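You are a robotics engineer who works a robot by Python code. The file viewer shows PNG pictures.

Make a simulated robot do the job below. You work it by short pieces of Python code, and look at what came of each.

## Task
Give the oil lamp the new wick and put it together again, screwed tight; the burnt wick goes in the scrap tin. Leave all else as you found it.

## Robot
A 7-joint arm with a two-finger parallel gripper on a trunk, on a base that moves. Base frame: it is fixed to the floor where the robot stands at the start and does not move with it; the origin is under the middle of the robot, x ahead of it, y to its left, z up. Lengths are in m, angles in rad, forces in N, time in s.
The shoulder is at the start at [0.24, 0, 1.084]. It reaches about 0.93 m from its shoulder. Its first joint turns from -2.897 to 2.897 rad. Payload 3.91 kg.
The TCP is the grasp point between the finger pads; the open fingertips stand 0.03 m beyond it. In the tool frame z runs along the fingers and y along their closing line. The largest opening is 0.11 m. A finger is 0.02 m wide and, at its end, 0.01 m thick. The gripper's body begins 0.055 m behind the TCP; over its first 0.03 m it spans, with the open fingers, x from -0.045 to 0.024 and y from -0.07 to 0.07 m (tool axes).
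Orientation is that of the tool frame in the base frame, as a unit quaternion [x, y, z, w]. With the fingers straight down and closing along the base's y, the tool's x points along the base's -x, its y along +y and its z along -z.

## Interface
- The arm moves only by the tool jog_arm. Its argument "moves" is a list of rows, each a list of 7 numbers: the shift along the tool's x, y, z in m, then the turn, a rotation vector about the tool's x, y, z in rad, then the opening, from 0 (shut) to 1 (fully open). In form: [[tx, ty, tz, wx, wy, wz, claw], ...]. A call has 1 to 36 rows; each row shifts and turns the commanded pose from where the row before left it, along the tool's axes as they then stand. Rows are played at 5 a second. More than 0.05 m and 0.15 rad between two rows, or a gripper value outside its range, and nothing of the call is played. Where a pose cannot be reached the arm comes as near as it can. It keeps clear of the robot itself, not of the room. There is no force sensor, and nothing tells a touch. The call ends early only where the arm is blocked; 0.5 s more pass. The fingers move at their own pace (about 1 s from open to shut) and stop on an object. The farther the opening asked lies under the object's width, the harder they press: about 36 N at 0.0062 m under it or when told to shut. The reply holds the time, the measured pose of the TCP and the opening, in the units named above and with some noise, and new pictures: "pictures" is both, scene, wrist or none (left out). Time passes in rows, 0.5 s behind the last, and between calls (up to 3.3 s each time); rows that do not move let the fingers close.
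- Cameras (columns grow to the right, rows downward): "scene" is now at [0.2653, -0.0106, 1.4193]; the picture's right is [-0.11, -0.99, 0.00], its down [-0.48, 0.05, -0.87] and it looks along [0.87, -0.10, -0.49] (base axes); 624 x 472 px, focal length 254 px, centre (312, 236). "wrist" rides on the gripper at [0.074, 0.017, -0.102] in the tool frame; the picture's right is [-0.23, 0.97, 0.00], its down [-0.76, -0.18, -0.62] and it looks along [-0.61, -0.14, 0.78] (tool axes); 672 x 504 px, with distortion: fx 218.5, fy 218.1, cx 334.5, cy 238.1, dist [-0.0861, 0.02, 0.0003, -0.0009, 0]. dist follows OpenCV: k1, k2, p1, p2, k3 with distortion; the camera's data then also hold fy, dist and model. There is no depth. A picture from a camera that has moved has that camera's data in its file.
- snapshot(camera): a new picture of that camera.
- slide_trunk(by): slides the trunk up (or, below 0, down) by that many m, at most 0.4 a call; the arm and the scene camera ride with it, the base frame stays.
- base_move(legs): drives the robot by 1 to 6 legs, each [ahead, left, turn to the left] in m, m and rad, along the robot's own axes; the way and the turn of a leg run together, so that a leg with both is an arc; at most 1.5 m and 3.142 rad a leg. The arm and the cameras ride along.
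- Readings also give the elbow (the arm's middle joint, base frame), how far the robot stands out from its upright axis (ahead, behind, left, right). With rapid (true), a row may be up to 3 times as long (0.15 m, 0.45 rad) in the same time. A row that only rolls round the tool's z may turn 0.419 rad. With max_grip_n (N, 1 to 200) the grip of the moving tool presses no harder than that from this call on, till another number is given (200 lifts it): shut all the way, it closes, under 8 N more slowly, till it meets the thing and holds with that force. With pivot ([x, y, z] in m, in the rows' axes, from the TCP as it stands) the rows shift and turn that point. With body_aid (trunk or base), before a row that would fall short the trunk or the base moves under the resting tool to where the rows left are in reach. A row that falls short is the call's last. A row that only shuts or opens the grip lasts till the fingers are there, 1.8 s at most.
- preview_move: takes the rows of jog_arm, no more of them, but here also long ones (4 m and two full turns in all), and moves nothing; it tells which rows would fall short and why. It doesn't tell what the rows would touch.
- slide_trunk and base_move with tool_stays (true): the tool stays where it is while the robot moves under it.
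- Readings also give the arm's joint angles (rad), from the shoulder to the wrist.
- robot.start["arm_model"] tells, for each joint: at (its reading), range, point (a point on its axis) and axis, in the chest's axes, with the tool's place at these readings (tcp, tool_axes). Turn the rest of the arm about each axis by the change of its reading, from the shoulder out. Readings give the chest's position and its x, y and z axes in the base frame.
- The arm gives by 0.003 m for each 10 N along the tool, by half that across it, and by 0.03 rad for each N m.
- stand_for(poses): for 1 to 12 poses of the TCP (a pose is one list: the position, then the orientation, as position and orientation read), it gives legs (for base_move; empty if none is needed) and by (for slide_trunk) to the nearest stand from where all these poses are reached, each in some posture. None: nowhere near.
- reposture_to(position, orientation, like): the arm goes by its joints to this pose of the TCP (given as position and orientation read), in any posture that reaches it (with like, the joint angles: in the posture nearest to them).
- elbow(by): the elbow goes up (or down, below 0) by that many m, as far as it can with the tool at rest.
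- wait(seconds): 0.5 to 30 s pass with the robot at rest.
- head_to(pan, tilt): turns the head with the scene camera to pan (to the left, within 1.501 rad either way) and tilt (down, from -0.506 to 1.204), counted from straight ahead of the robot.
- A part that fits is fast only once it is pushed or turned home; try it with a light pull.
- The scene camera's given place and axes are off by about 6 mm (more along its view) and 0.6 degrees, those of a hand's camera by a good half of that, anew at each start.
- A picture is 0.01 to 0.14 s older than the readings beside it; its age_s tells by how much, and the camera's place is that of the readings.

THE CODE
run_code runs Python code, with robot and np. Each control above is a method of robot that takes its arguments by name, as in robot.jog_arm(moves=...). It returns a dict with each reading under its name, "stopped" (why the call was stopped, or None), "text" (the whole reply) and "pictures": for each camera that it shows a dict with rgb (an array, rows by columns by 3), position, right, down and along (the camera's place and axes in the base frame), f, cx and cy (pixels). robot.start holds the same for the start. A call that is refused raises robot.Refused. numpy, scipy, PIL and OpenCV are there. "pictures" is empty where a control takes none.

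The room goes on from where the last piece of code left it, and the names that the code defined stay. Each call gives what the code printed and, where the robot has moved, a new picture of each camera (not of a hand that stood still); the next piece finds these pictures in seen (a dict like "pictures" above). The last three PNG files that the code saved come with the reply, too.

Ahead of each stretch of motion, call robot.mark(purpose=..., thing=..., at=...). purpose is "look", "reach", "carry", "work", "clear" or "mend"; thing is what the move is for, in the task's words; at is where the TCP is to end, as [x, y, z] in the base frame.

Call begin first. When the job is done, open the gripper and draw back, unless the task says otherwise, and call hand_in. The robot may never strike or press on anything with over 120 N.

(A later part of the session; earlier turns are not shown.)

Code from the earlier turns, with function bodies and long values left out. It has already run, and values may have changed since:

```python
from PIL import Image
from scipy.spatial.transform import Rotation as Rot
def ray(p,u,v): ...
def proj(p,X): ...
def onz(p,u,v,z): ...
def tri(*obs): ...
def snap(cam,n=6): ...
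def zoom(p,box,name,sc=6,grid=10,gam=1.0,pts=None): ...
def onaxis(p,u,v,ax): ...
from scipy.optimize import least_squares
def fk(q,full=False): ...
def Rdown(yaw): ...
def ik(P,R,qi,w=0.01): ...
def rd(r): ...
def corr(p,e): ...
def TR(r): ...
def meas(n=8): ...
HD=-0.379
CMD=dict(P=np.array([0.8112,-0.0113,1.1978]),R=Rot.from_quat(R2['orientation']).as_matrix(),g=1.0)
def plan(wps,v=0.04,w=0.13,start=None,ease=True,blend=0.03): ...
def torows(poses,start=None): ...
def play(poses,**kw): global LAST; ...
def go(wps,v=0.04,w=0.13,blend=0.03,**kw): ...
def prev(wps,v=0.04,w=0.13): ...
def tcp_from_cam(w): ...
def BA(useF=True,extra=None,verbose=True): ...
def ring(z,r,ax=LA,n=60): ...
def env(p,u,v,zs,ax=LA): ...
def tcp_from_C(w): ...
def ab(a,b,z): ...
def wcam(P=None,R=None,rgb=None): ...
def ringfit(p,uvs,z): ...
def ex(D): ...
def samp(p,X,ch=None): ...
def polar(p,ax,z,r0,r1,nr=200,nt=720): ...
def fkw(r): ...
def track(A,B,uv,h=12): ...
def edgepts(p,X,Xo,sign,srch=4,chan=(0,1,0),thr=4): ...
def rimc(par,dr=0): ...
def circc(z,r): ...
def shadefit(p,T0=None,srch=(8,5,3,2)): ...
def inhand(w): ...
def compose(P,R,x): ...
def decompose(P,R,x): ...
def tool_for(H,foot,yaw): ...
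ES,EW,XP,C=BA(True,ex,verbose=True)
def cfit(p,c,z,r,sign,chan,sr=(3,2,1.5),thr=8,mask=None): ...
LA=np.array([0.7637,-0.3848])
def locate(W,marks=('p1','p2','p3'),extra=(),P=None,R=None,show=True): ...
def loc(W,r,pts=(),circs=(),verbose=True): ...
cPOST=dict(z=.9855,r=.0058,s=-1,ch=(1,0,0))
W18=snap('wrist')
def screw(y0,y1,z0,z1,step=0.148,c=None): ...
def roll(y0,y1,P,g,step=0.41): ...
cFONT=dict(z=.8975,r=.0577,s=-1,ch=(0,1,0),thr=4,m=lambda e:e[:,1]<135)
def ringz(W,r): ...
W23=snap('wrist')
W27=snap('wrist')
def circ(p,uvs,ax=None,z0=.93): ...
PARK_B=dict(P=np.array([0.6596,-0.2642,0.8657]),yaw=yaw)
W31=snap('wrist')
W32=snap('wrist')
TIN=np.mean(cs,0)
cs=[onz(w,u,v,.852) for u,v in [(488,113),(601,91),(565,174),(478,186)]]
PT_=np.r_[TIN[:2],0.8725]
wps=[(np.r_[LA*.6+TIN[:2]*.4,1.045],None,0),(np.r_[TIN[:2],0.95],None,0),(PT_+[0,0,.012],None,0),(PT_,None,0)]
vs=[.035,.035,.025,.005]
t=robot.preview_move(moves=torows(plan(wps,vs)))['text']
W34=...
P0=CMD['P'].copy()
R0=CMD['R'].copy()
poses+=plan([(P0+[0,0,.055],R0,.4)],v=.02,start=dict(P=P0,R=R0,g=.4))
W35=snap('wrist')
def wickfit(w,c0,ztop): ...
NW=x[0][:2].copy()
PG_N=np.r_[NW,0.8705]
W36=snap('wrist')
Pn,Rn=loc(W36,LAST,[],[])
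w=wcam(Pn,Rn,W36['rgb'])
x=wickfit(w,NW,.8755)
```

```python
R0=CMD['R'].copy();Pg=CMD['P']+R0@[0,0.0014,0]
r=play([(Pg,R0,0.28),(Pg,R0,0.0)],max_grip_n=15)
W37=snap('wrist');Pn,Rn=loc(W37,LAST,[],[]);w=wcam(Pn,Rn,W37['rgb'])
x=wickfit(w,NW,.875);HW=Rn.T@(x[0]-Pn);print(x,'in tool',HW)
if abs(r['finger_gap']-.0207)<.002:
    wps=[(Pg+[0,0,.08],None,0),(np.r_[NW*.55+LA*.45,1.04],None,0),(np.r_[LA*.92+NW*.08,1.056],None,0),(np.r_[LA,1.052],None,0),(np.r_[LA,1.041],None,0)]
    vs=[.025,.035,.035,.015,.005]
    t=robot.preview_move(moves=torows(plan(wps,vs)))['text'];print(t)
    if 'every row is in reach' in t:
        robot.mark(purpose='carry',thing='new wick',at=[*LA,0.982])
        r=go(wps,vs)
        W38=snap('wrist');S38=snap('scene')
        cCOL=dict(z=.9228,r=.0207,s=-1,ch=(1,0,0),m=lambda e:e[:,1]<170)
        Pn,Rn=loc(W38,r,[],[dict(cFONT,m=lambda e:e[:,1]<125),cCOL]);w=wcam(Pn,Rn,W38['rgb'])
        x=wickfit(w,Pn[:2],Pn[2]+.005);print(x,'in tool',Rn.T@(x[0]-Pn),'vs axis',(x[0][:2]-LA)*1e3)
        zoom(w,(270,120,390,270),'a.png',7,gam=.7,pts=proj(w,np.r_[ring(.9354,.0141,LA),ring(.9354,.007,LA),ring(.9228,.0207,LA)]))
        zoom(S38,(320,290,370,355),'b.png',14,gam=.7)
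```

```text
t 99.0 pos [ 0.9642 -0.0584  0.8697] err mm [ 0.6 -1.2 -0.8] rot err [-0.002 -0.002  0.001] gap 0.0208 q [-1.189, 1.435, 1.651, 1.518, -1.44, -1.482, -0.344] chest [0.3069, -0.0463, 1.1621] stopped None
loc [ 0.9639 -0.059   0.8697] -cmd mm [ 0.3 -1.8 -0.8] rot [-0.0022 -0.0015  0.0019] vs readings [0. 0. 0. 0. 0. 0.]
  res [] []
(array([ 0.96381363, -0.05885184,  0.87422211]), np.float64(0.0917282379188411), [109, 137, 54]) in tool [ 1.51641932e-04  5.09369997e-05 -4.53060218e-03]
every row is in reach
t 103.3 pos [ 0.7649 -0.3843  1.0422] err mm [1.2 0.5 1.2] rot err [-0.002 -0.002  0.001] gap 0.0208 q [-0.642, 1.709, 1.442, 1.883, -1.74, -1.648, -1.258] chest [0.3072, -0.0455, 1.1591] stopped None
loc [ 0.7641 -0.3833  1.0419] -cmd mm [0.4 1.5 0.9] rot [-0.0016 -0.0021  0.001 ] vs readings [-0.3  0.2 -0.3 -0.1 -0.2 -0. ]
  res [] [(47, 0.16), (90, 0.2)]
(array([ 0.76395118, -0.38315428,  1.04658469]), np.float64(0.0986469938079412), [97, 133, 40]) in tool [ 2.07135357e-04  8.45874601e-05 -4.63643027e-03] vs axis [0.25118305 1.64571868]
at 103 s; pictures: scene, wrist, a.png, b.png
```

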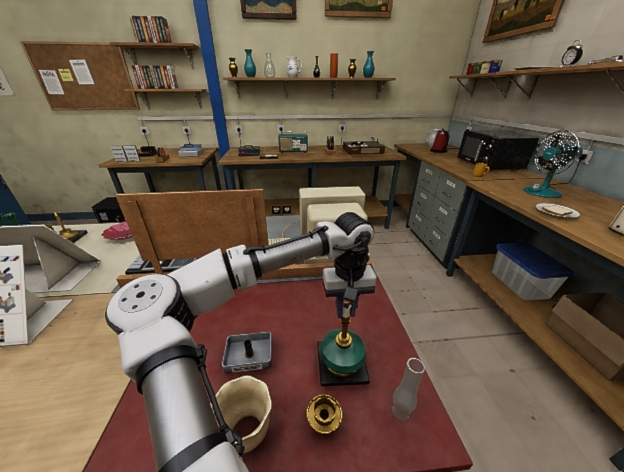

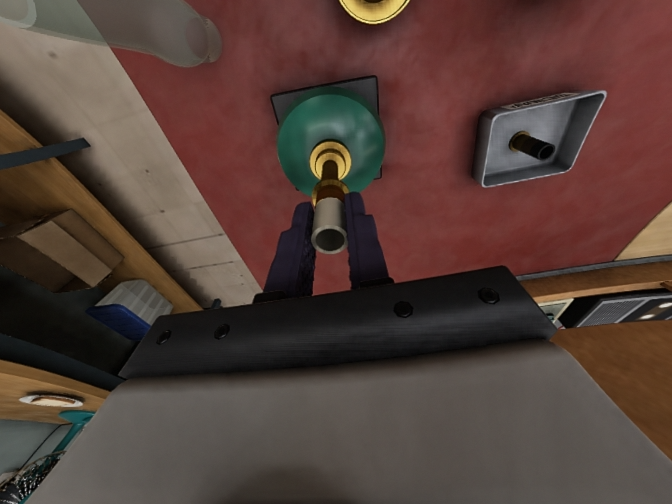

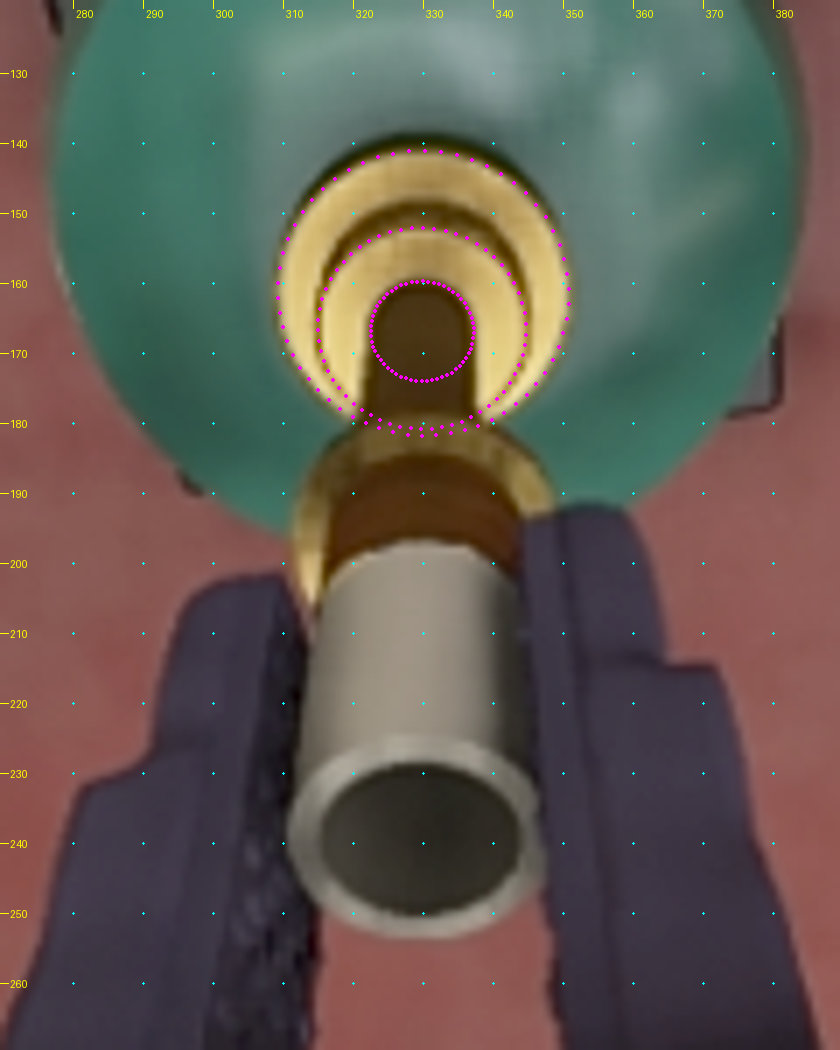

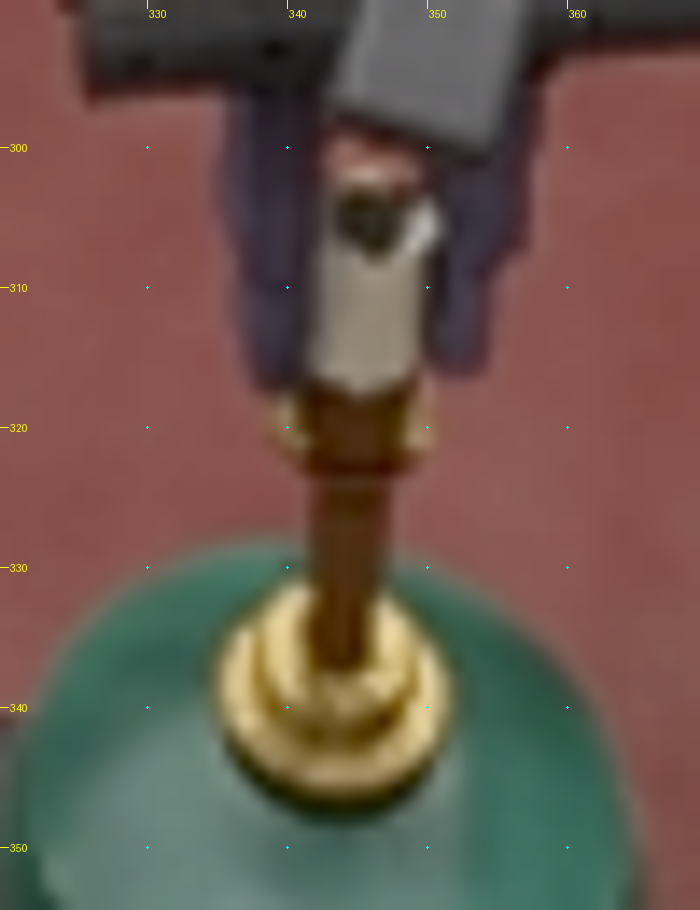

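```python
CMD['P']=Pn.copy()
tx=LA+[0.0001,0.0]
r=go([(np.r_[tx,1.037],None,0),(np.r_[tx,1.024],None,0)],v=[.003,.004])
W39=snap('wrist');Pn,Rn=loc(W39,r,[],[dict(cFONT,m=lambda e:e[:,1]<125),cCOL]);w=wcam(Pn,Rn,W39['rgb'])
x=wickfit(w,Pn[:2],Pn[2]+.005);print(x,'in tool',Rn.T@(x[0]-Pn),'vs axis',(x[0][:2]-LA)*1e3)
zoom(w,(270,120,390,270),'a.png',7,gam=.7,pts=proj(w,np.r_[ring(.9354,.0141,LA),ring(.9228,.0207,LA)]))
```

```text
t 104.8 pos [ 0.7636 -0.3844  1.0222] err mm [-0.2  0.4 -1.8] rot err [-0.002 -0.002  0.001] gap 0.0208 q [-0.639, 1.681, 1.471, 1.892, -1.705, -1.627, -1.265] chest [0.3071, -0.0454, 1.1591] stopped None
loc [ 0.7635 -0.3851  1.0222] -cmd mm [-0.3 -0.3 -1.8] rot [-0.0028 -0.0024  0.0016] vs readings [-0.3  0.1 -0.6 -0.1 -0.2 -0. ]
  res [] [(43, 0.18), (74, 0.22)]
(array([ 0.76334147, -0.38487925,  1.02688333]), np.float64(0.09922715986662659), [84, 144, 10]) in tool [ 2.16953628e-04  9.36473488e-05 -4.66680570e-03] vs axis [-0.35852732 -0.07925354]
at 105 s; pictures: scene, wrist, a.png
```

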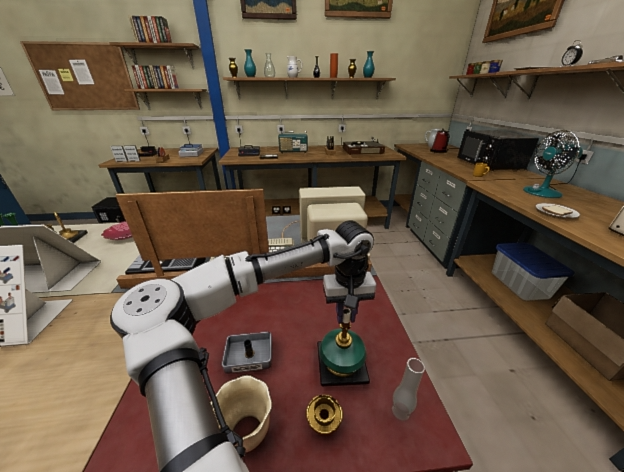

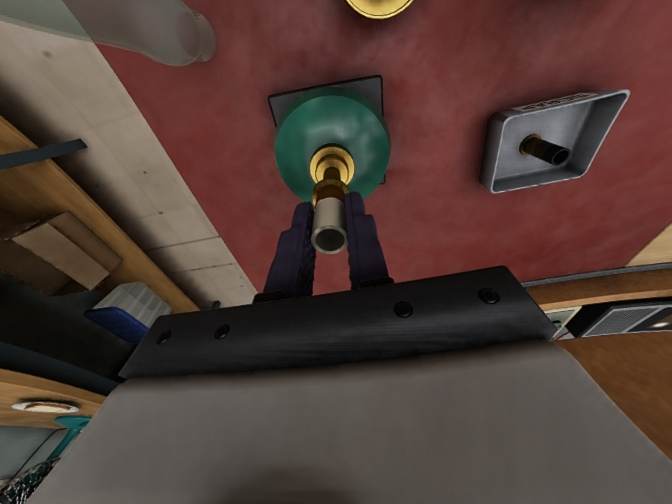

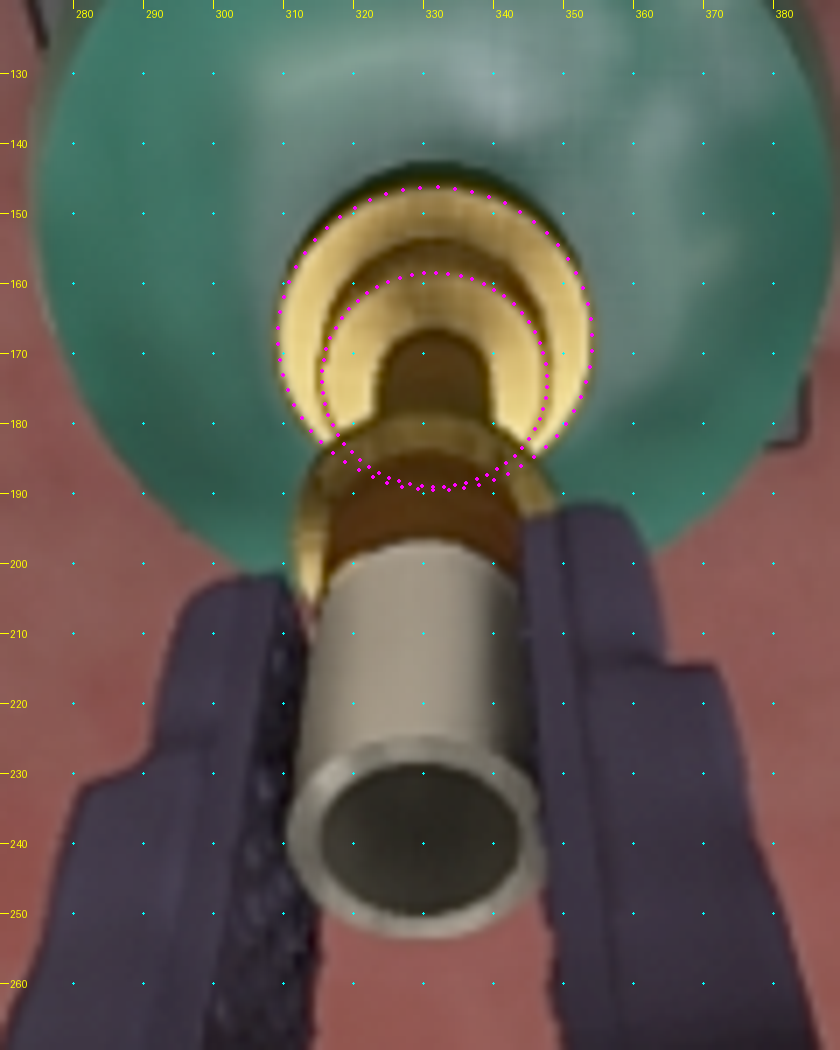

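```python
robot.mark(purpose='work',thing='new wick',at=[*LA,0.982])
r=go([(np.r_[tx,0.989],None,0),(np.r_[tx,0.979],None,0)],v=[.009,.003])
W40=snap('wrist');Pn,Rn=loc(W40,r,[],[cFONT,dict(cCOL,m=lambda e:e[:,1]<190),cPOST]);w=wcam(Pn,Rn,W40['rgb'])
x=wickfit(w,Pn[:2],Pn[2]+.005);print(x,'in tool',Rn.T@(x[0]-Pn),'vs axis',(x[0][:2]-LA)*1e3)
a=np.hstack([W32['rgb'][150:270,290:370],W40['rgb'][150:270,290:370]])
Image.fromarray((255*(a/255.)**.6).astype(np.uint8)).resize((1280,960),Image.BICUBIC).save('a.png')
```

```text
t 106.7 pos [ 0.7643 -0.3857  0.9829] err mm [ 0.5 -0.9  3.9] rot err [-0.001 -0.004  0.003] gap 0.0208 q [-0.637, 1.625, 1.543, 1.906, -1.628, -1.58, -1.271] chest [0.3068, -0.0456, 1.163] stopped None
loc [ 0.7632 -0.3852  0.984 ] -cmd mm [-0.6 -0.4  5. ] rot [-0.001  -0.0044  0.0017] vs readings [-0.7  0.4  0.5 -0.3 -0.3  0. ]
  res [] [(43, 0.31), (77, 0.35), (144, 0.28)]
(array([ 0.7629385 , -0.3849415 ,  0.98873679]), np.float64(0.10523182411102787), [88, 135, 18]) in tool [ 0.00028652  0.00016105 -0.00475626] vs axis [-0.76149601 -0.14150168]
at 107 s; pictures: scene, wrist, a.png
```

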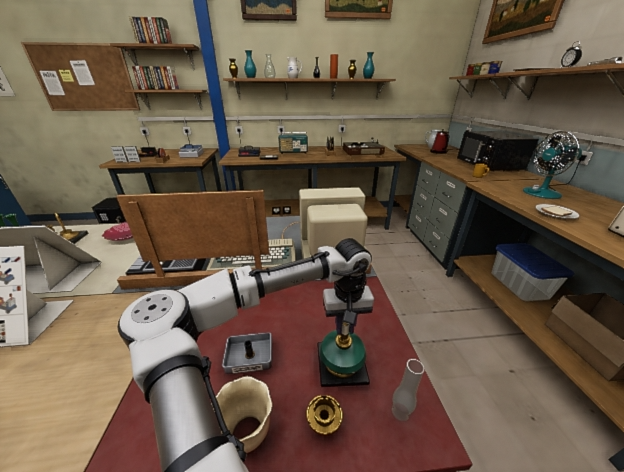

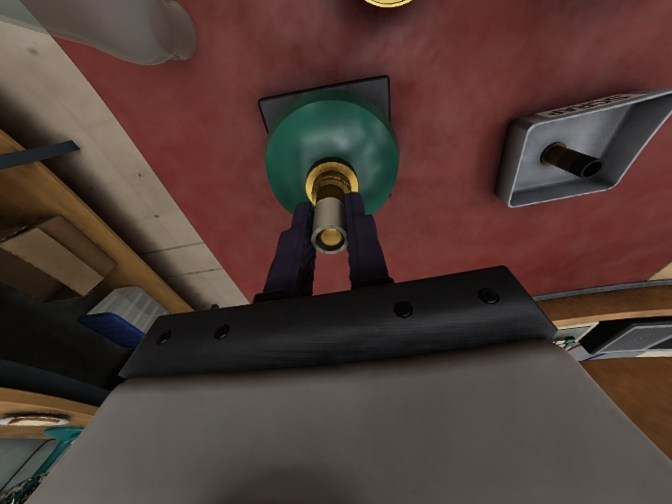

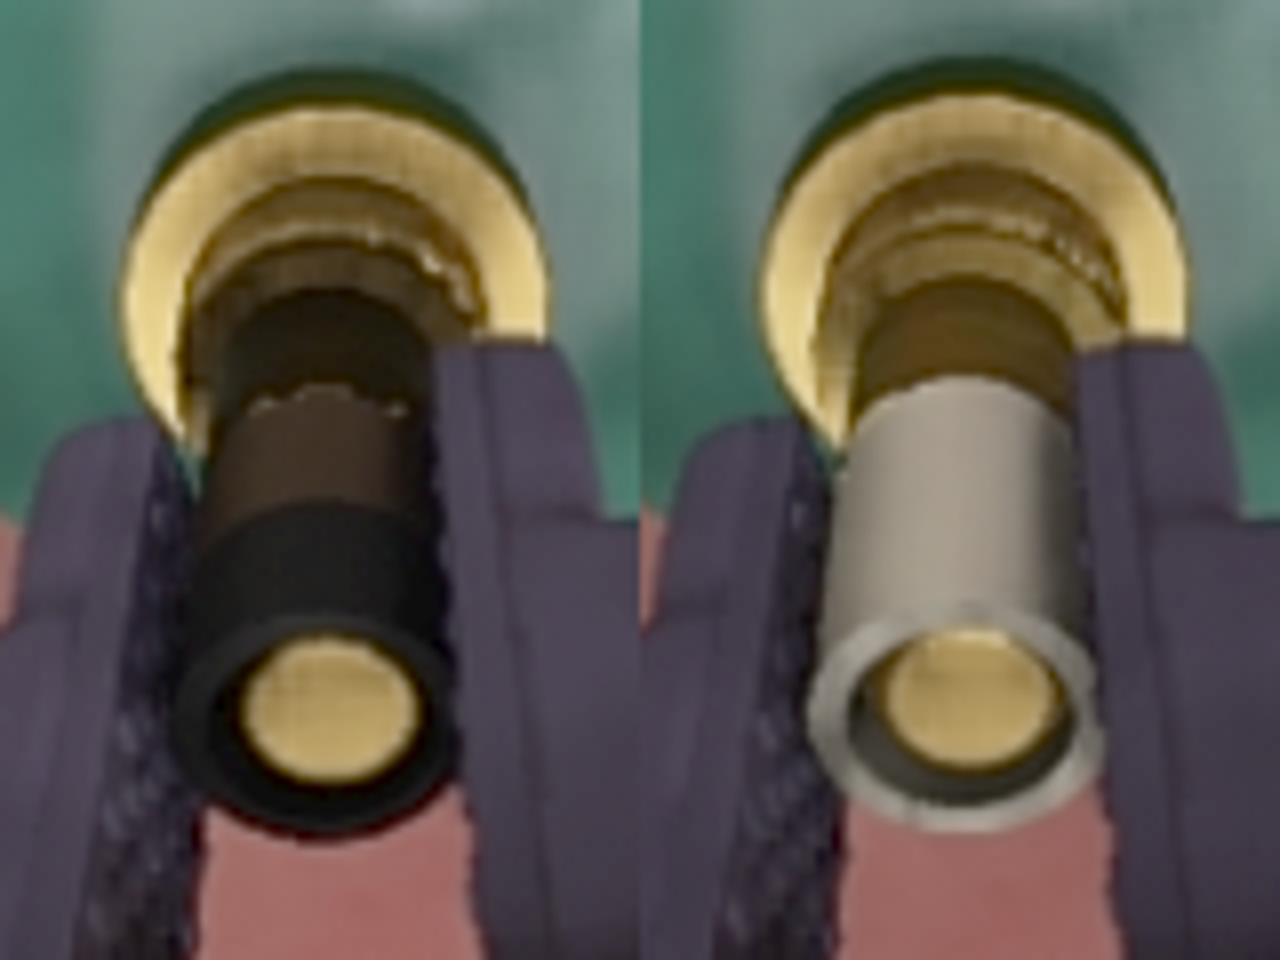

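```python
Pr=np.r_[tx,0.983];R0=CMD['R'].copy()
robot.mark(purpose='clear',thing='new wick',at=Pr.tolist())
r=play([(Pr,R0,0),(Pr,R0,0.36)])
W41=snap('wrist');Pn,Rn=loc(W41,r,[],[cFONT,dict(cCOL,m=lambda e:e[:,1]<190)]);w=wcam(Pn,Rn,W41['rgb'])
x=wickfit(w,Pn[:2],Pn[2]+.005);print(x,'vs axis',(x[0][:2]-LA)*1e3)
a=np.hstack([W31['rgb'][150:270,290:370],W41['rgb'][150:270,290:370]])
Image.fromarray((255*(a/255.)**.5).astype(np.uint8)).resize((1280,960),Image.BICUBIC).save('a.png')
```

```text
t 107.7 pos [ 0.7638 -0.3873  0.982 ] err mm [ 0.  -2.5 -1. ] rot err [-0.001 -0.004  0.003] gap 0.039 q [-0.635, 1.649, 1.546, 1.904, -1.649, -1.567, -1.271] chest [0.3083, -0.0461, 1.1571] stopped None
loc [ 0.7637 -0.3869  0.9821] -cmd mm [-0.1 -2.1 -0.9] rot [-0.0013 -0.0047  0.0015] vs readings [-0.2  0.5 -0.7 -0.1 -0.4  0. ]
  res [] [(45, 0.21), (79, 0.25)]
(array([ 0.76305672, -0.38497752,  0.98788855]), np.float64(0.10437095408618505), [107, 143, 43]) vs axis [-0.64328402 -0.17752151]
at 108 s; pictures: scene, wrist, a.png
```

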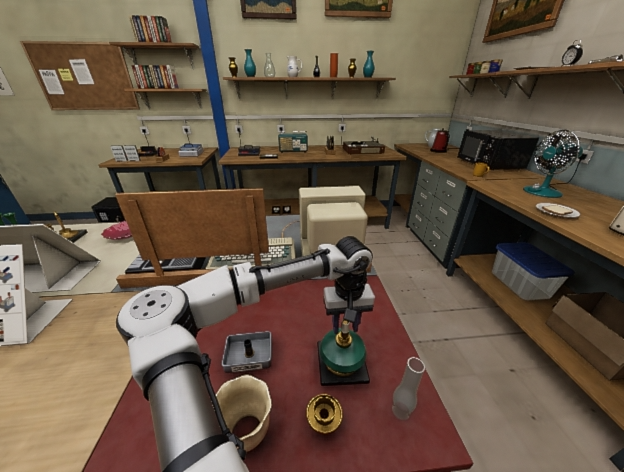

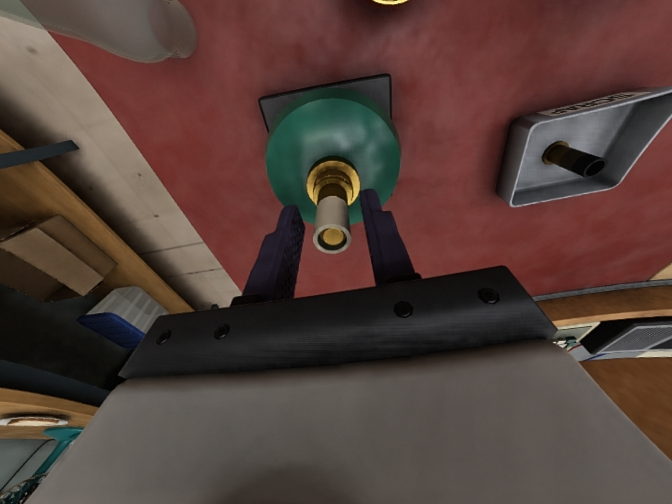

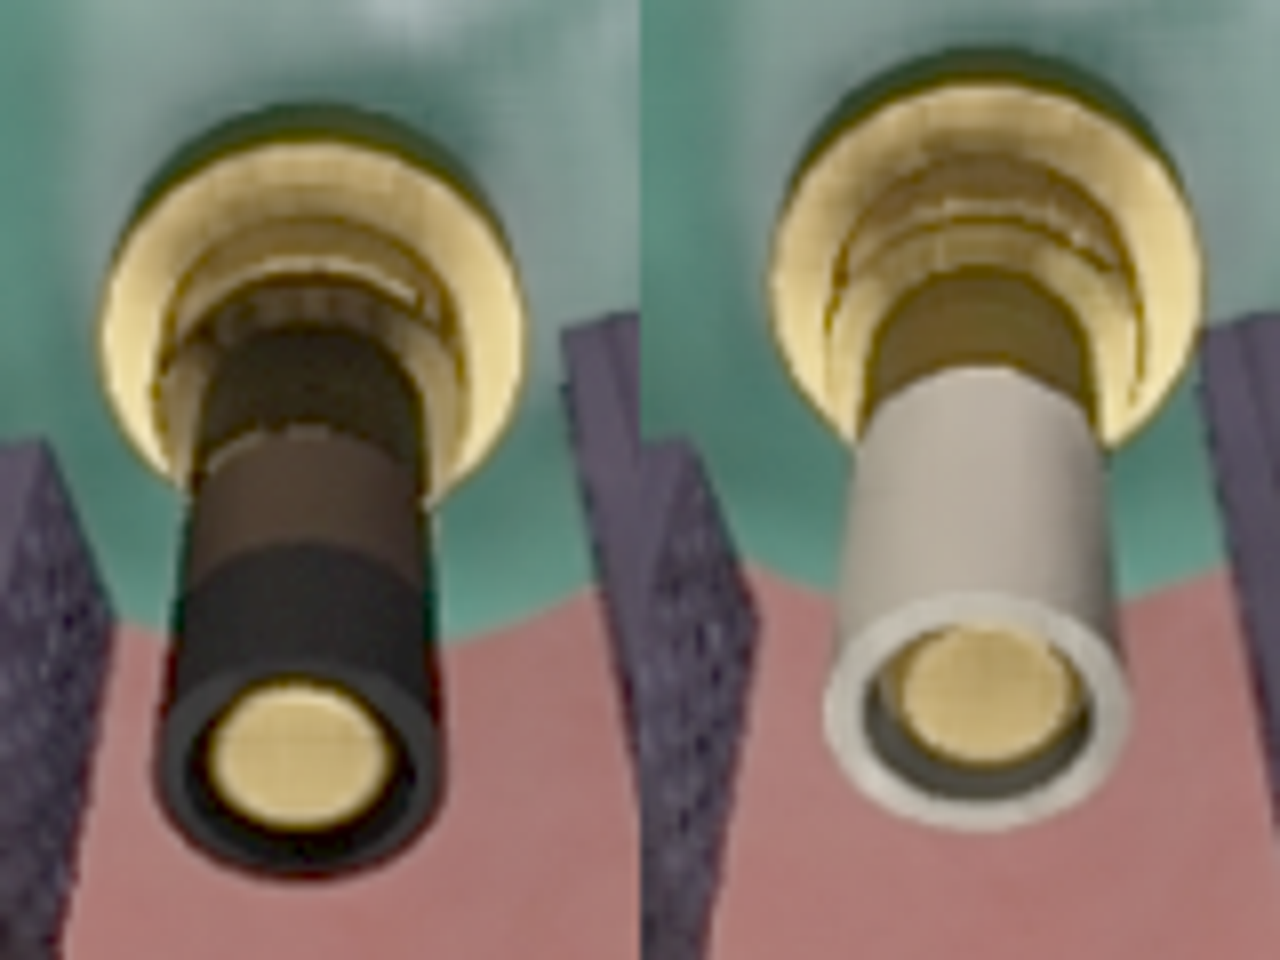

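```python
CMD['P']=CMD['P']+(Pn-CMD['P'])*.6
P0=CMD['P'].copy();PB=PARK_B['P'][:2];yP=0.8
robot.mark(purpose='reach',thing='lamp burner',at=[*PB,0.866])
wps=[(np.r_[LA,1.04],Rdown(HD),.42),(np.r_[LA*.3+PB*.7,1.03],Rdown(HD+.6),.8),(np.r_[PB,0.96],Rdown(yP-.1),.9),(np.r_[PB,0.925],Rdown(yP),.9)]
vs=[.02,.035,.03,.014]
t=robot.preview_move(moves=torows(plan(wps,vs)))['text'];print(t)
if 'every row is in reach' in t:
    r=go(wps,vs);yaw=yP
    W42=snap('wrist');S42=snap('scene');Pn,Rn=loc(W42,r,[],[]);w=wcam(Pn,Rn,W42['rgb'])
    for z in [.863,.865,.867]: print(z,cfit(w,PB,z,.039,-1,(0,1,0),sr=(6,2,1.5),mask=lambda e:e[:,1]<255))
    zoom(w,(260,120,400,250),'a.png',7,gam=.7)
    zoom(S42,(305,300,385,380),'b.png',10,gam=.7)
```

```text
every row is in reach
t 111.4 pos [ 0.6575 -0.2653  0.9248] err mm [-2.1 -1.1 -0.2] rot err [ 0.001 -0.002  0.006] gap 0.1016 q [-0.965, 1.649, 1.703, 2.426, -1.522, -1.424, -2.642] chest [0.3069, -0.0449, 1.1594] stopped None
loc [ 0.6581 -0.2654  0.9243] -cmd mm [-1.5 -1.2 -0.7] rot [-0.0002 -0.0009  0.0046] vs readings [0. 0. 0. 0. 0. 0.]
  res [] []
0.863 (array([ 0.66102123, -0.26301058,  0.03967666]), np.float64(0.09296539059851447), np.int64(144))
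0.865 (array([ 0.66017639, -0.26352616,  0.03917405]), np.float64(0.09296939296733833), np.int64(144))
0.867 (array([ 0.65933092, -0.26404115,  0.03867281]), np.float64(0.0906068843181892), np.int64(144))
at 111 s; pictures: scene, wrist, a.png, b.png
```

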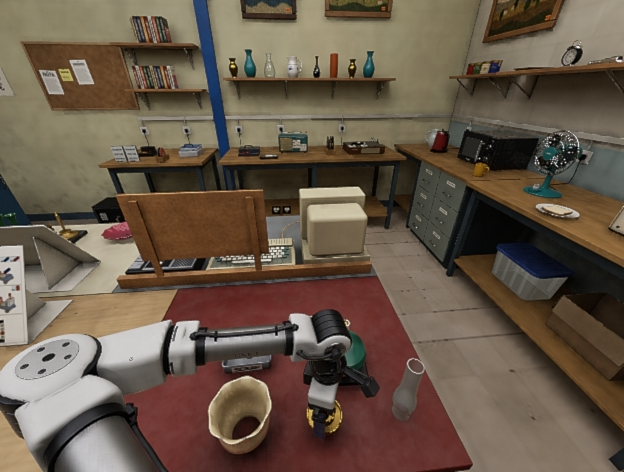

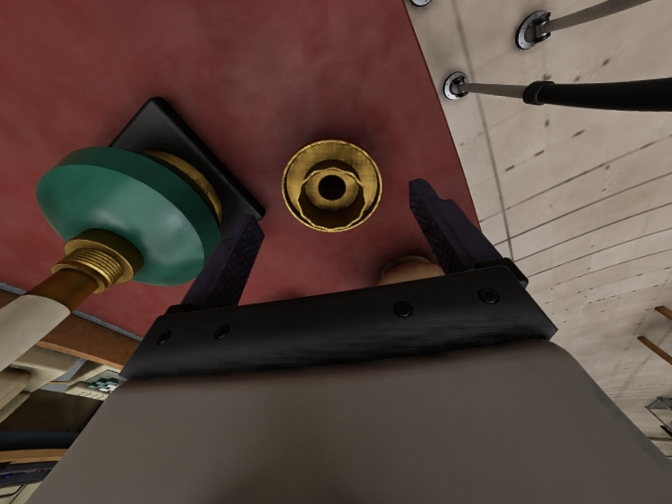

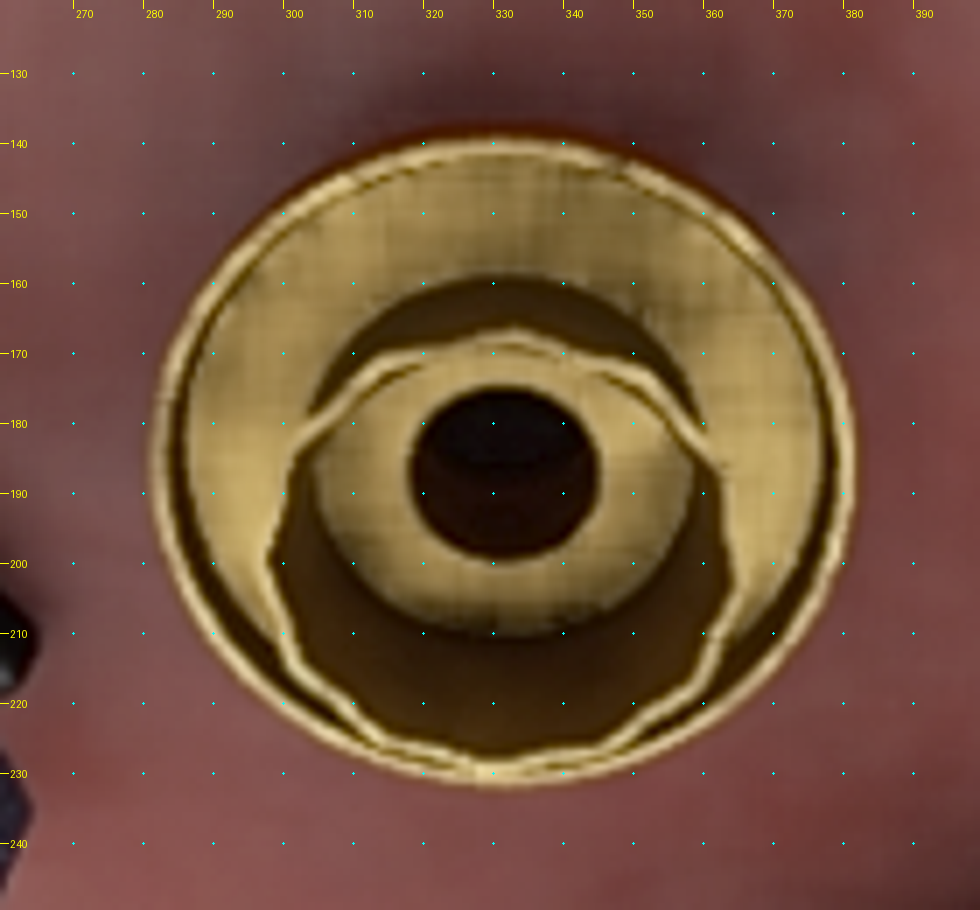

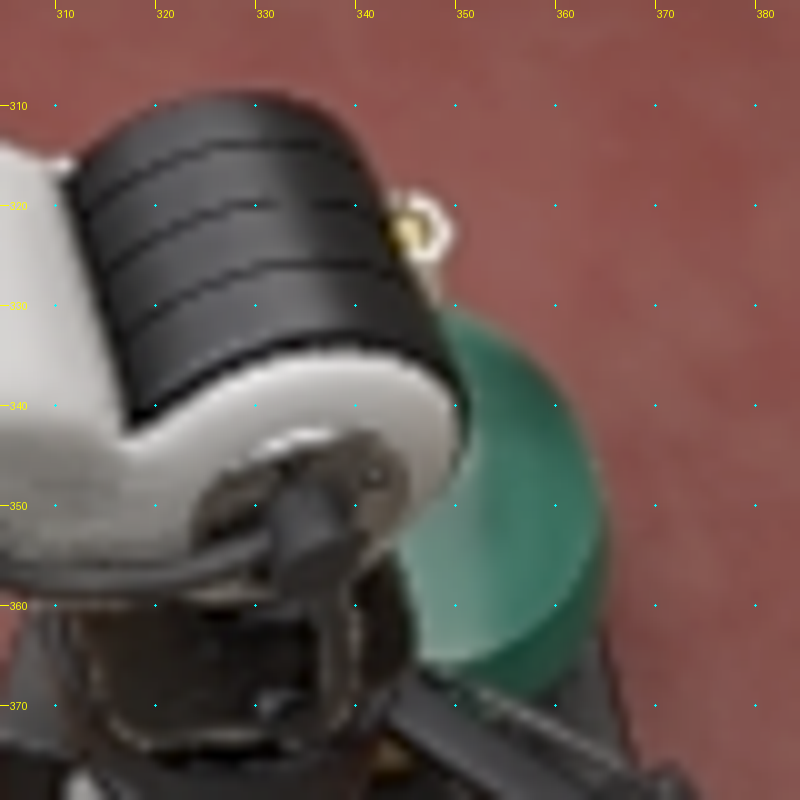

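```python
zoom(w,(0,210,160,350),'b.png',7,gam=.6)
PB=np.array([0.6600,-0.2636])
CMD['P']=CMD['P']+(Pn-CMD['P'])*.5
r=go([(np.r_[PB,0.866],Rdown(yaw),.86)],v=.015)
W43=snap('wrist')
def burner_in_hand(W,c0=(0,0),d0=0.001):
    c=inhand(W);x=np.r_[c0,d0]
    for sr in (6,2.5,1.5):
        # ring top edge and bore edge
        e,n,ok=edgepts(c,circc(x[2],.039)+[*x[:2],0],circc(x[2],.041)+[*x[:2],0],-1,sr,chan=(0,1,0),thr=8);ok&=e[:,1]<255
        s=least_squares(lambda x:((proj(c,circc(x[2],.039)+[*x[:2],0])-e)*n).sum(1)[ok],x,loss='soft_l1',f_scale=.3,x_scale=1e-3);x=s.x
    return x,np.median(abs(s.fun)).round(2),int(ok.sum())
print('now',burner_in_hand(W43));print('ref',burner_in_hand(W27),burner_in_hand(W18),burner_in_hand(W23))
print((fkw(r)[0]-CMD['P'])*1000, tcp_from_cam(W43)[0]-CMD['P'])
```

```text
t 113.3 pos [ 0.6599 -0.2651  0.8663] err mm [-0.1 -1.5  0.3] rot err [-0.002  0.004  0.006] gap 0.0993 q [-0.948, 1.578, 1.866, 2.389, -1.358, -1.365, -2.648] chest [0.3068, -0.0449, 1.1594] stopped None
now (array([-0.00086588,  0.00021477,  0.00114072]), np.float64(0.1), 91)
ref (array([-2.79787892e-04, -4.54087993e-05,  9.82738693e-04]), np.float64(0.1), 73) (array([-6.39885552e-05, -5.49947848e-05,  1.72547659e-04]), np.float64(0.1), 84) (array([-8.07852012e-04, -7.42973833e-05, -8.20989859e-04]), np.float64(0.1), 82)
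[ 0.50175501 -0.14355689 -0.02642282] [-1.52978273e-03  9.52699173e-05  1.42191188e-03]
at 113 s; pictures: scene, wrist, b.png
```

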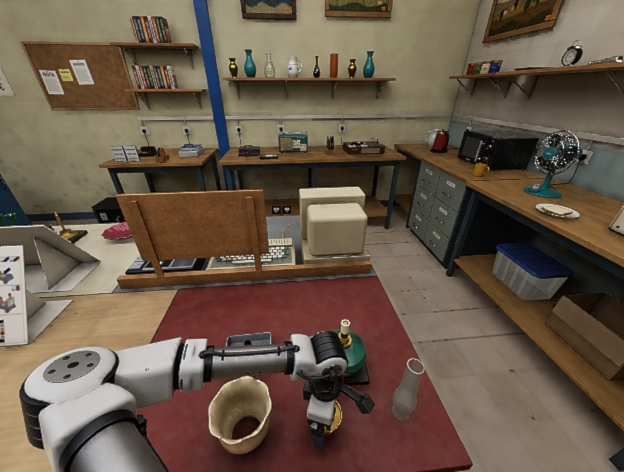

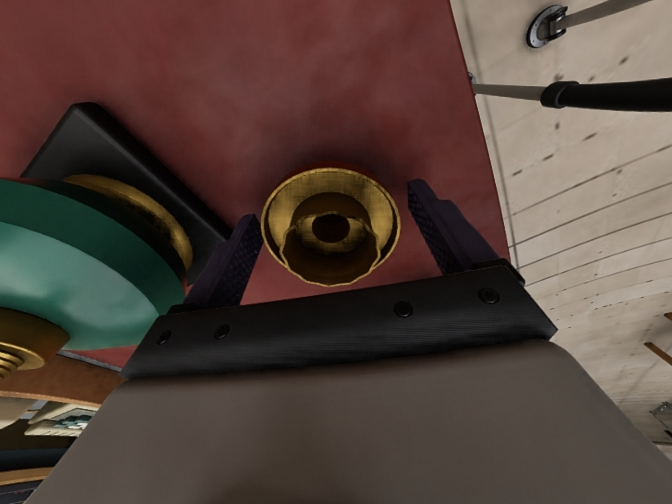

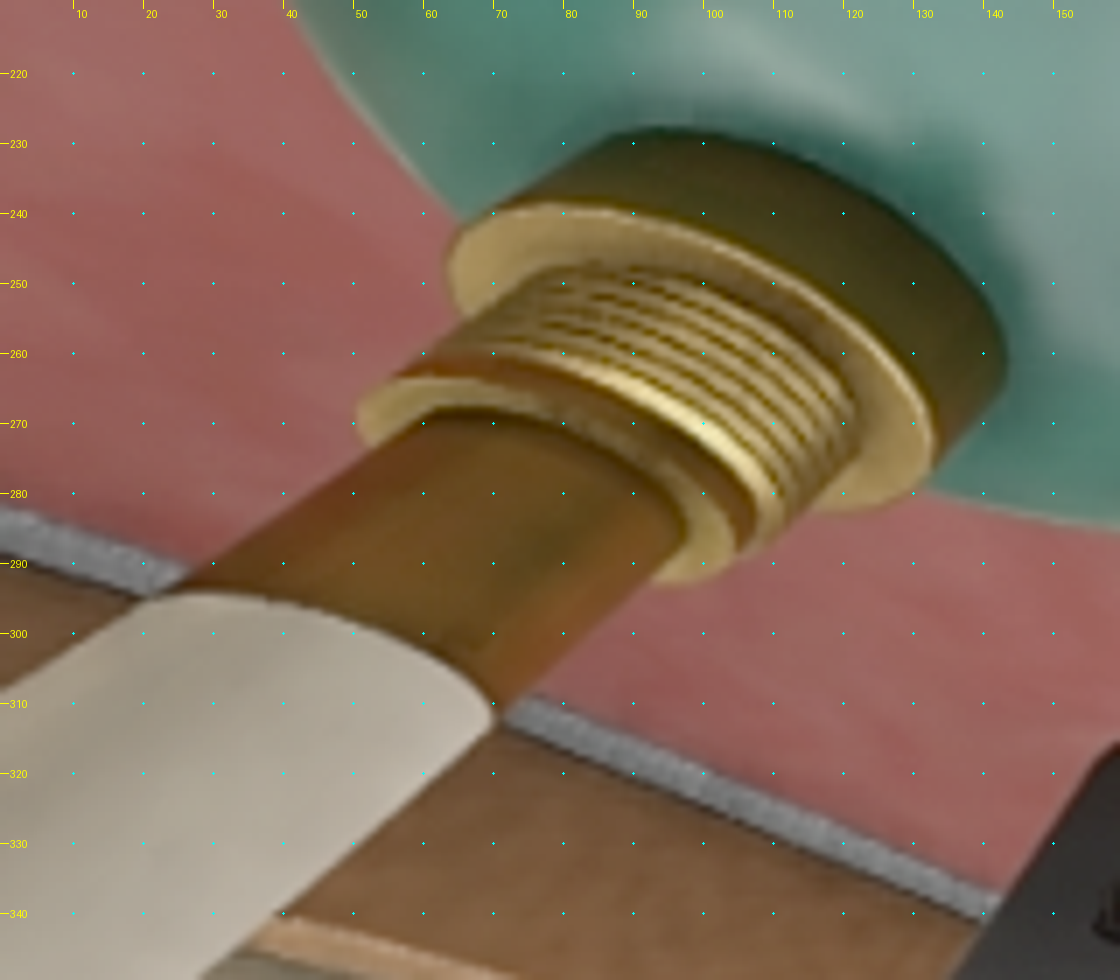

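```python
R0=CMD['R'].copy();Pg=CMD['P']+R0@[-0.0006,0.0002,0]
r=play([(Pg,R0,0.76),(Pg,R0,0.0)],max_grip_n=200)
W44=snap('wrist');print(burner_in_hand(W44))
yS=1.17
wps=[(Pg+[0,0,.09],Rdown(yaw+.05),0),(np.r_[PB*.75+LA*.25,1.05],Rdown(yaw+.2),0),(np.r_[PB*.1+LA*.9,1.056],Rdown(yS),0),(np.r_[LA,1.052],Rdown(yS),0),(np.r_[LA,1.038],Rdown(yS),0)]
vs=[.025,.035,.03,.012,.005]
t=robot.preview_move(moves=torows(plan(wps,vs)))['text'];print(t)
if 'every row is in reach' in t and abs(r['finger_gap']-.078)<.002:
    robot.mark(purpose='carry',thing='lamp burner',at=[*LA,0.972])
    r=go(wps,vs);yaw=yS
    W45=snap('wrist');S45=snap('scene')
    Pn,Rn=loc(W45,r,[],[dict(cFONT,m=lambda e:e[:,1]<125),dict(cCOL,m=lambda e:e[:,1]<155)]);w=wcam(Pn,Rn,W45['rgb'])
    HB=burner_in_hand(W45);print(HB,'bore vs axis',((Pn+Rn@[HB[0][0],HB[0][1],.03])[:2]-LA)*1e3)
    zoom(w,(240,60,420,300),'a.png',5,gam=.7,pts=proj(w,np.r_[ring(.9354,.0141,LA),ring(.9228,.0207,LA),[XP['p1'],XP['p2'],XP['p3'],XP['p4']]]))
```

```text
t 114.7 pos [ 0.6601 -0.2642  0.8672] err mm [-0.2 -1.2  1.2] rot err [-0.002  0.004  0.006] gap 0.0773 q [-0.951, 1.578, 1.868, 2.391, -1.358, -1.363, -2.644] chest [0.3068, -0.0449, 1.1594] stopped None
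(array([ 2.12633838e-04, -7.44959669e-05,  9.91761266e-04]), np.float64(0.1), 89)
every row is in reach
t 118.2 pos [ 0.766  -0.3811  1.0383] err mm [2.3 3.7 0.3] rot err [-0.004 -0.001 -0.001] gap 0.0773 q [-0.653, 1.796, 1.511, 1.885, -1.801, -1.552, -2.784] chest [0.3063, -0.0451, 1.1586] stopped None
loc [ 0.7646 -0.3838  1.0377] -cmd mm [ 0.9  1.  -0.3] rot [-0.0039 -0.001  -0.0017] vs readings [-0.2 -1.3 -1.  -0.  -0.1  0. ]
  res [] [(46, 0.17), (54, 0.2)]
(array([ 1.54611628e-04, -6.93024869e-05,  1.04230391e-03]), np.float64(0.1), 87) bore vs axis [0.94968227 0.73455474]
at 118 s; pictures: scene, wrist, a.png
```

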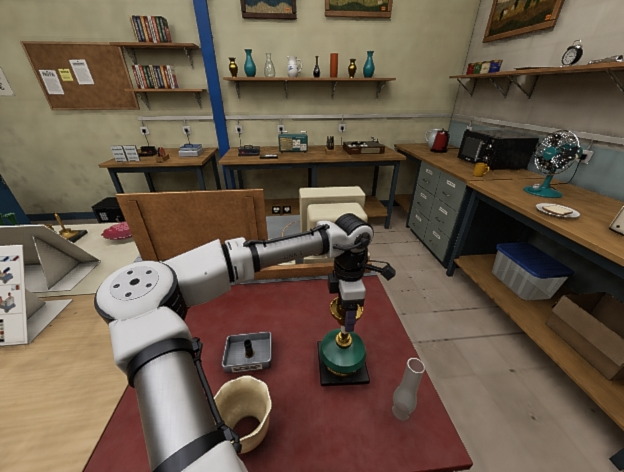

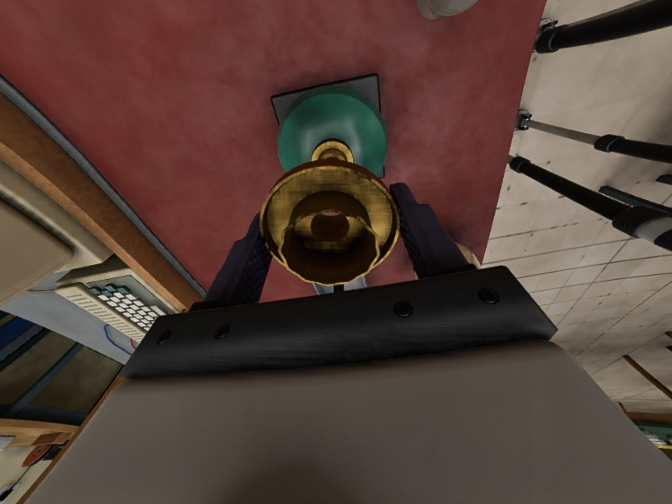

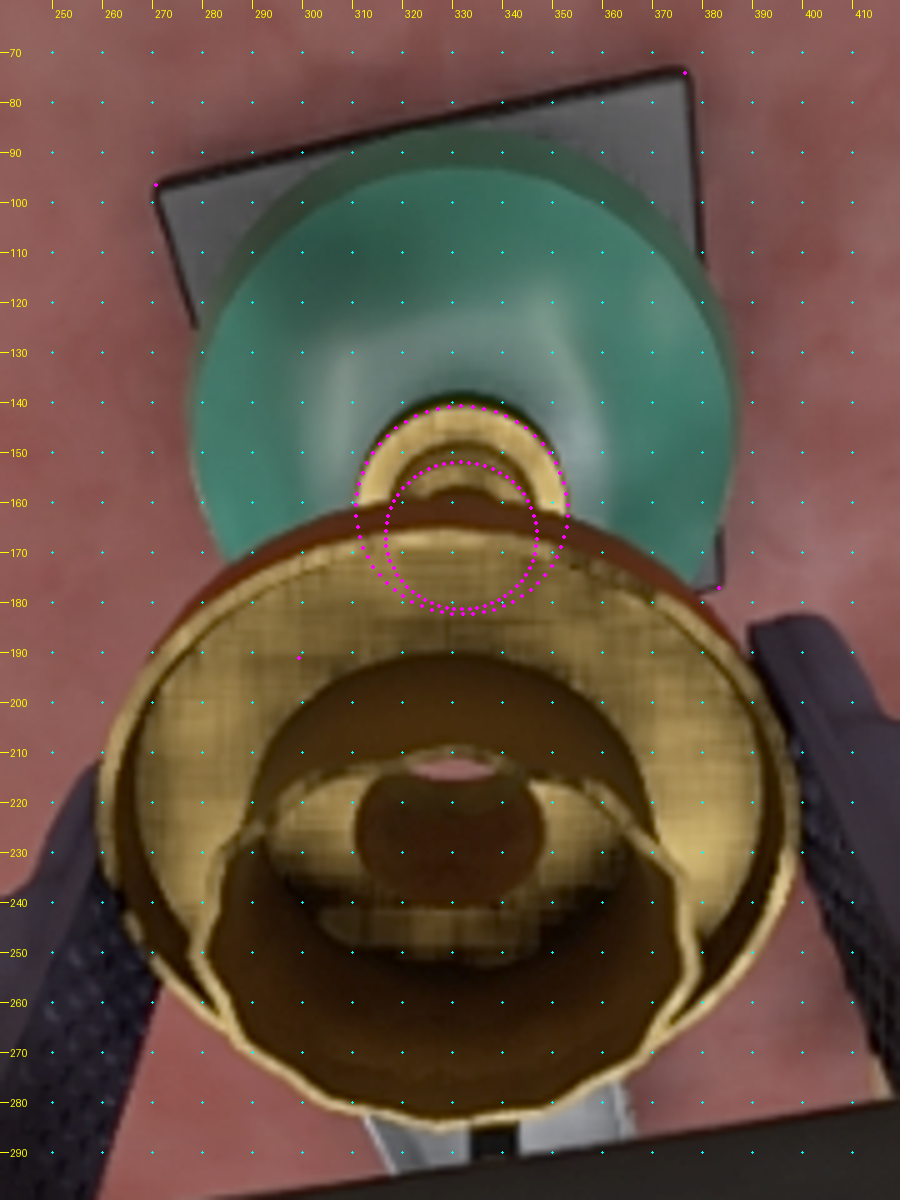

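```python
CMD['P']=Pn+[0,0.0003,0.0003];CMD['R']=Rot.from_rotvec(Rot.from_matrix(Rn@CMD['R'].T).as_rotvec()*.6).as_matrix()@CMD['R']
r=go([(np.r_[LA,1.028],Rdown(yaw),0),(np.r_[LA,1.011],Rdown(yaw),0)],v=[.005,.004])
W46=snap('wrist')
Pn,Rn=loc(W46,r,[],[dict(cFONT,m=lambda e:e[:,1]<125),dict(cCOL,m=lambda e:e[:,1]<157)]);w=wcam(Pn,Rn,W46['rgb'])
HB=burner_in_hand(W46);print(HB,'bore vs axis',((Pn+Rn@[HB[0][0],HB[0][1],.03])[:2]-LA)*1e3)
zoom(w,(240,60,420,300),'a.png',5,gam=.7,pts=proj(w,np.r_[ring(.9228,.0207,LA),[XP['p1'],XP['p2'],XP['p3'],XP['p4']]]))
```

```text
t 120.1 pos [ 0.7623 -0.3887  1.0163] err mm [-1.4 -3.9  5.3] rot err [-0.004  0.002  0.007] gap 0.0773 q [-0.641, 1.768, 1.56, 1.894, -1.763, -1.515, -2.808] chest [0.3064, -0.0459, 1.1621] stopped None
loc [ 0.7624 -0.3876  1.0147] -cmd mm [-1.3 -2.8  3.7] rot [-0.0041  0.0019  0.0081] vs readings [ 0.4  0.6 -1.2  0.4 -0.3 -0. ]
  res [] [(38, 0.19), (25, 0.24)]
(array([0.0010468 , 0.00020668, 0.00152967]), np.float64(0.52), 83) bore vs axis [-1.94249312 -3.85284749]
at 120 s; pictures: scene, wrist, a.png
```

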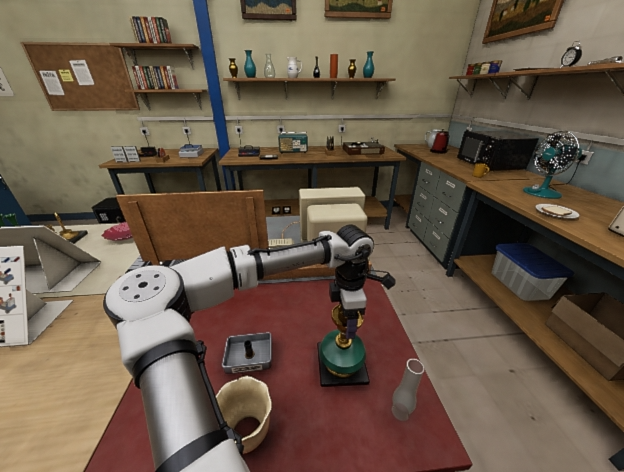

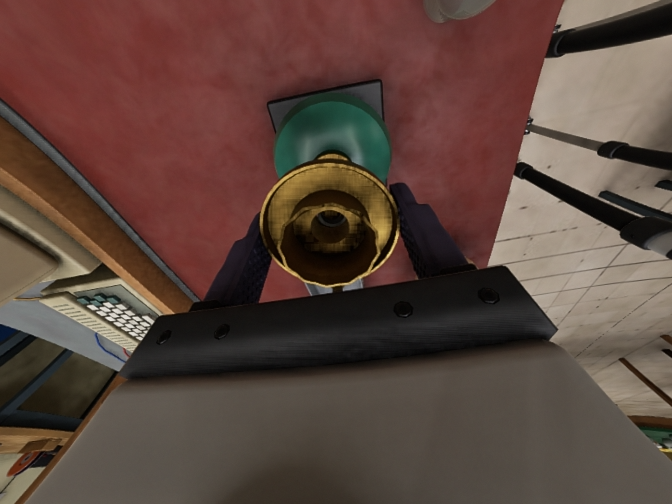

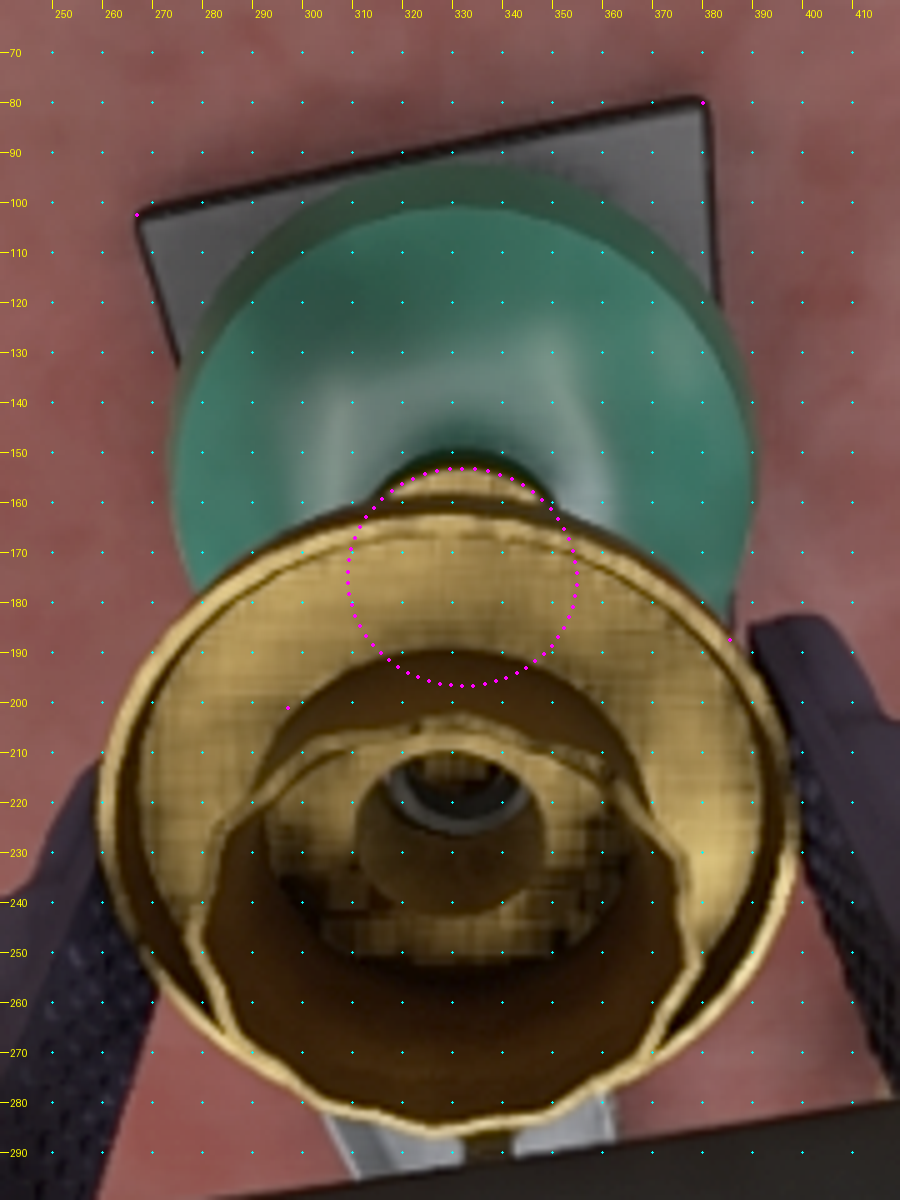

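```python
# burner model from the earlier level in-hand view
c=inhand(W45);H0=np.array([0.00015,-0.00007,0.00104])
def cz(c,uvs,z0):
    def f(x): return [np.linalg.norm(onz(c,u,v,x[0])[:2]-H0[:2])-x[1] for u,v in uvs]
    s=least_squares(f,[z0,.02],x_scale=1e-3);return (s.x-[H0[2],0]).round(4),np.abs(s.fun).max().round(4)
print('bore top',cz(c,[(310.6,226),(348.4,226),(329.5,241.5),(318,214.3),(341,214.3)],0))
print('crown base',cz(c,[(329.5,190),(300,203),(358,203),(290.5,220),(368,220)],0.005))
print('crown top',cz(c,[(329,285),(278.5,250),(378,253),(329,210),(294,218),(362,218)],-.018))
def bfit(W,x0,model):
    c=inhand(W);x=np.array(x0,float)
    tf=lambda x,X:Rot.from_rotvec([x[3],x[4],0]).apply(X)+x[:3]
    for sr in (5,3,2,1.5):
        E=[]
        for dz,rr,sg,m in model:
            e,n,ok=edgepts(c,tf(x,circc(dz,rr)),tf(x,circc(dz,rr+.002)),sg,sr,chan=(0,1,0),thr=7);ok&=m(e);E.append((dz,rr,e,n,ok))
        s=least_squares(lambda x:np.concatenate([((proj(c,tf(x,circc(dz,rr)))-e)*n).sum(1)[ok] for dz,rr,e,n,ok in E]),x,loss='soft_l1',f_scale=.3,x_scale=[1e-3]*3+[.02]*2);x=s.x
    return x,np.median(abs(s.fun)).round(2),[int(k[-1].sum()) for k in E]
zoom(W46,(250,150,410,300),'a.png',7,gam=.6)
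zoom(W45,(250,150,410,300),'b.png',7,gam=.6)
```

```text
bore top (array([0.0064, 0.011 ]), np.float64(0.0001))
crown base (array([0.0073, 0.0226]), np.float64(0.0006))
crown top (array([-0.0157,  0.0254]), np.float64(0.0005))
at 120 s; pictures: a.png, b.png
```

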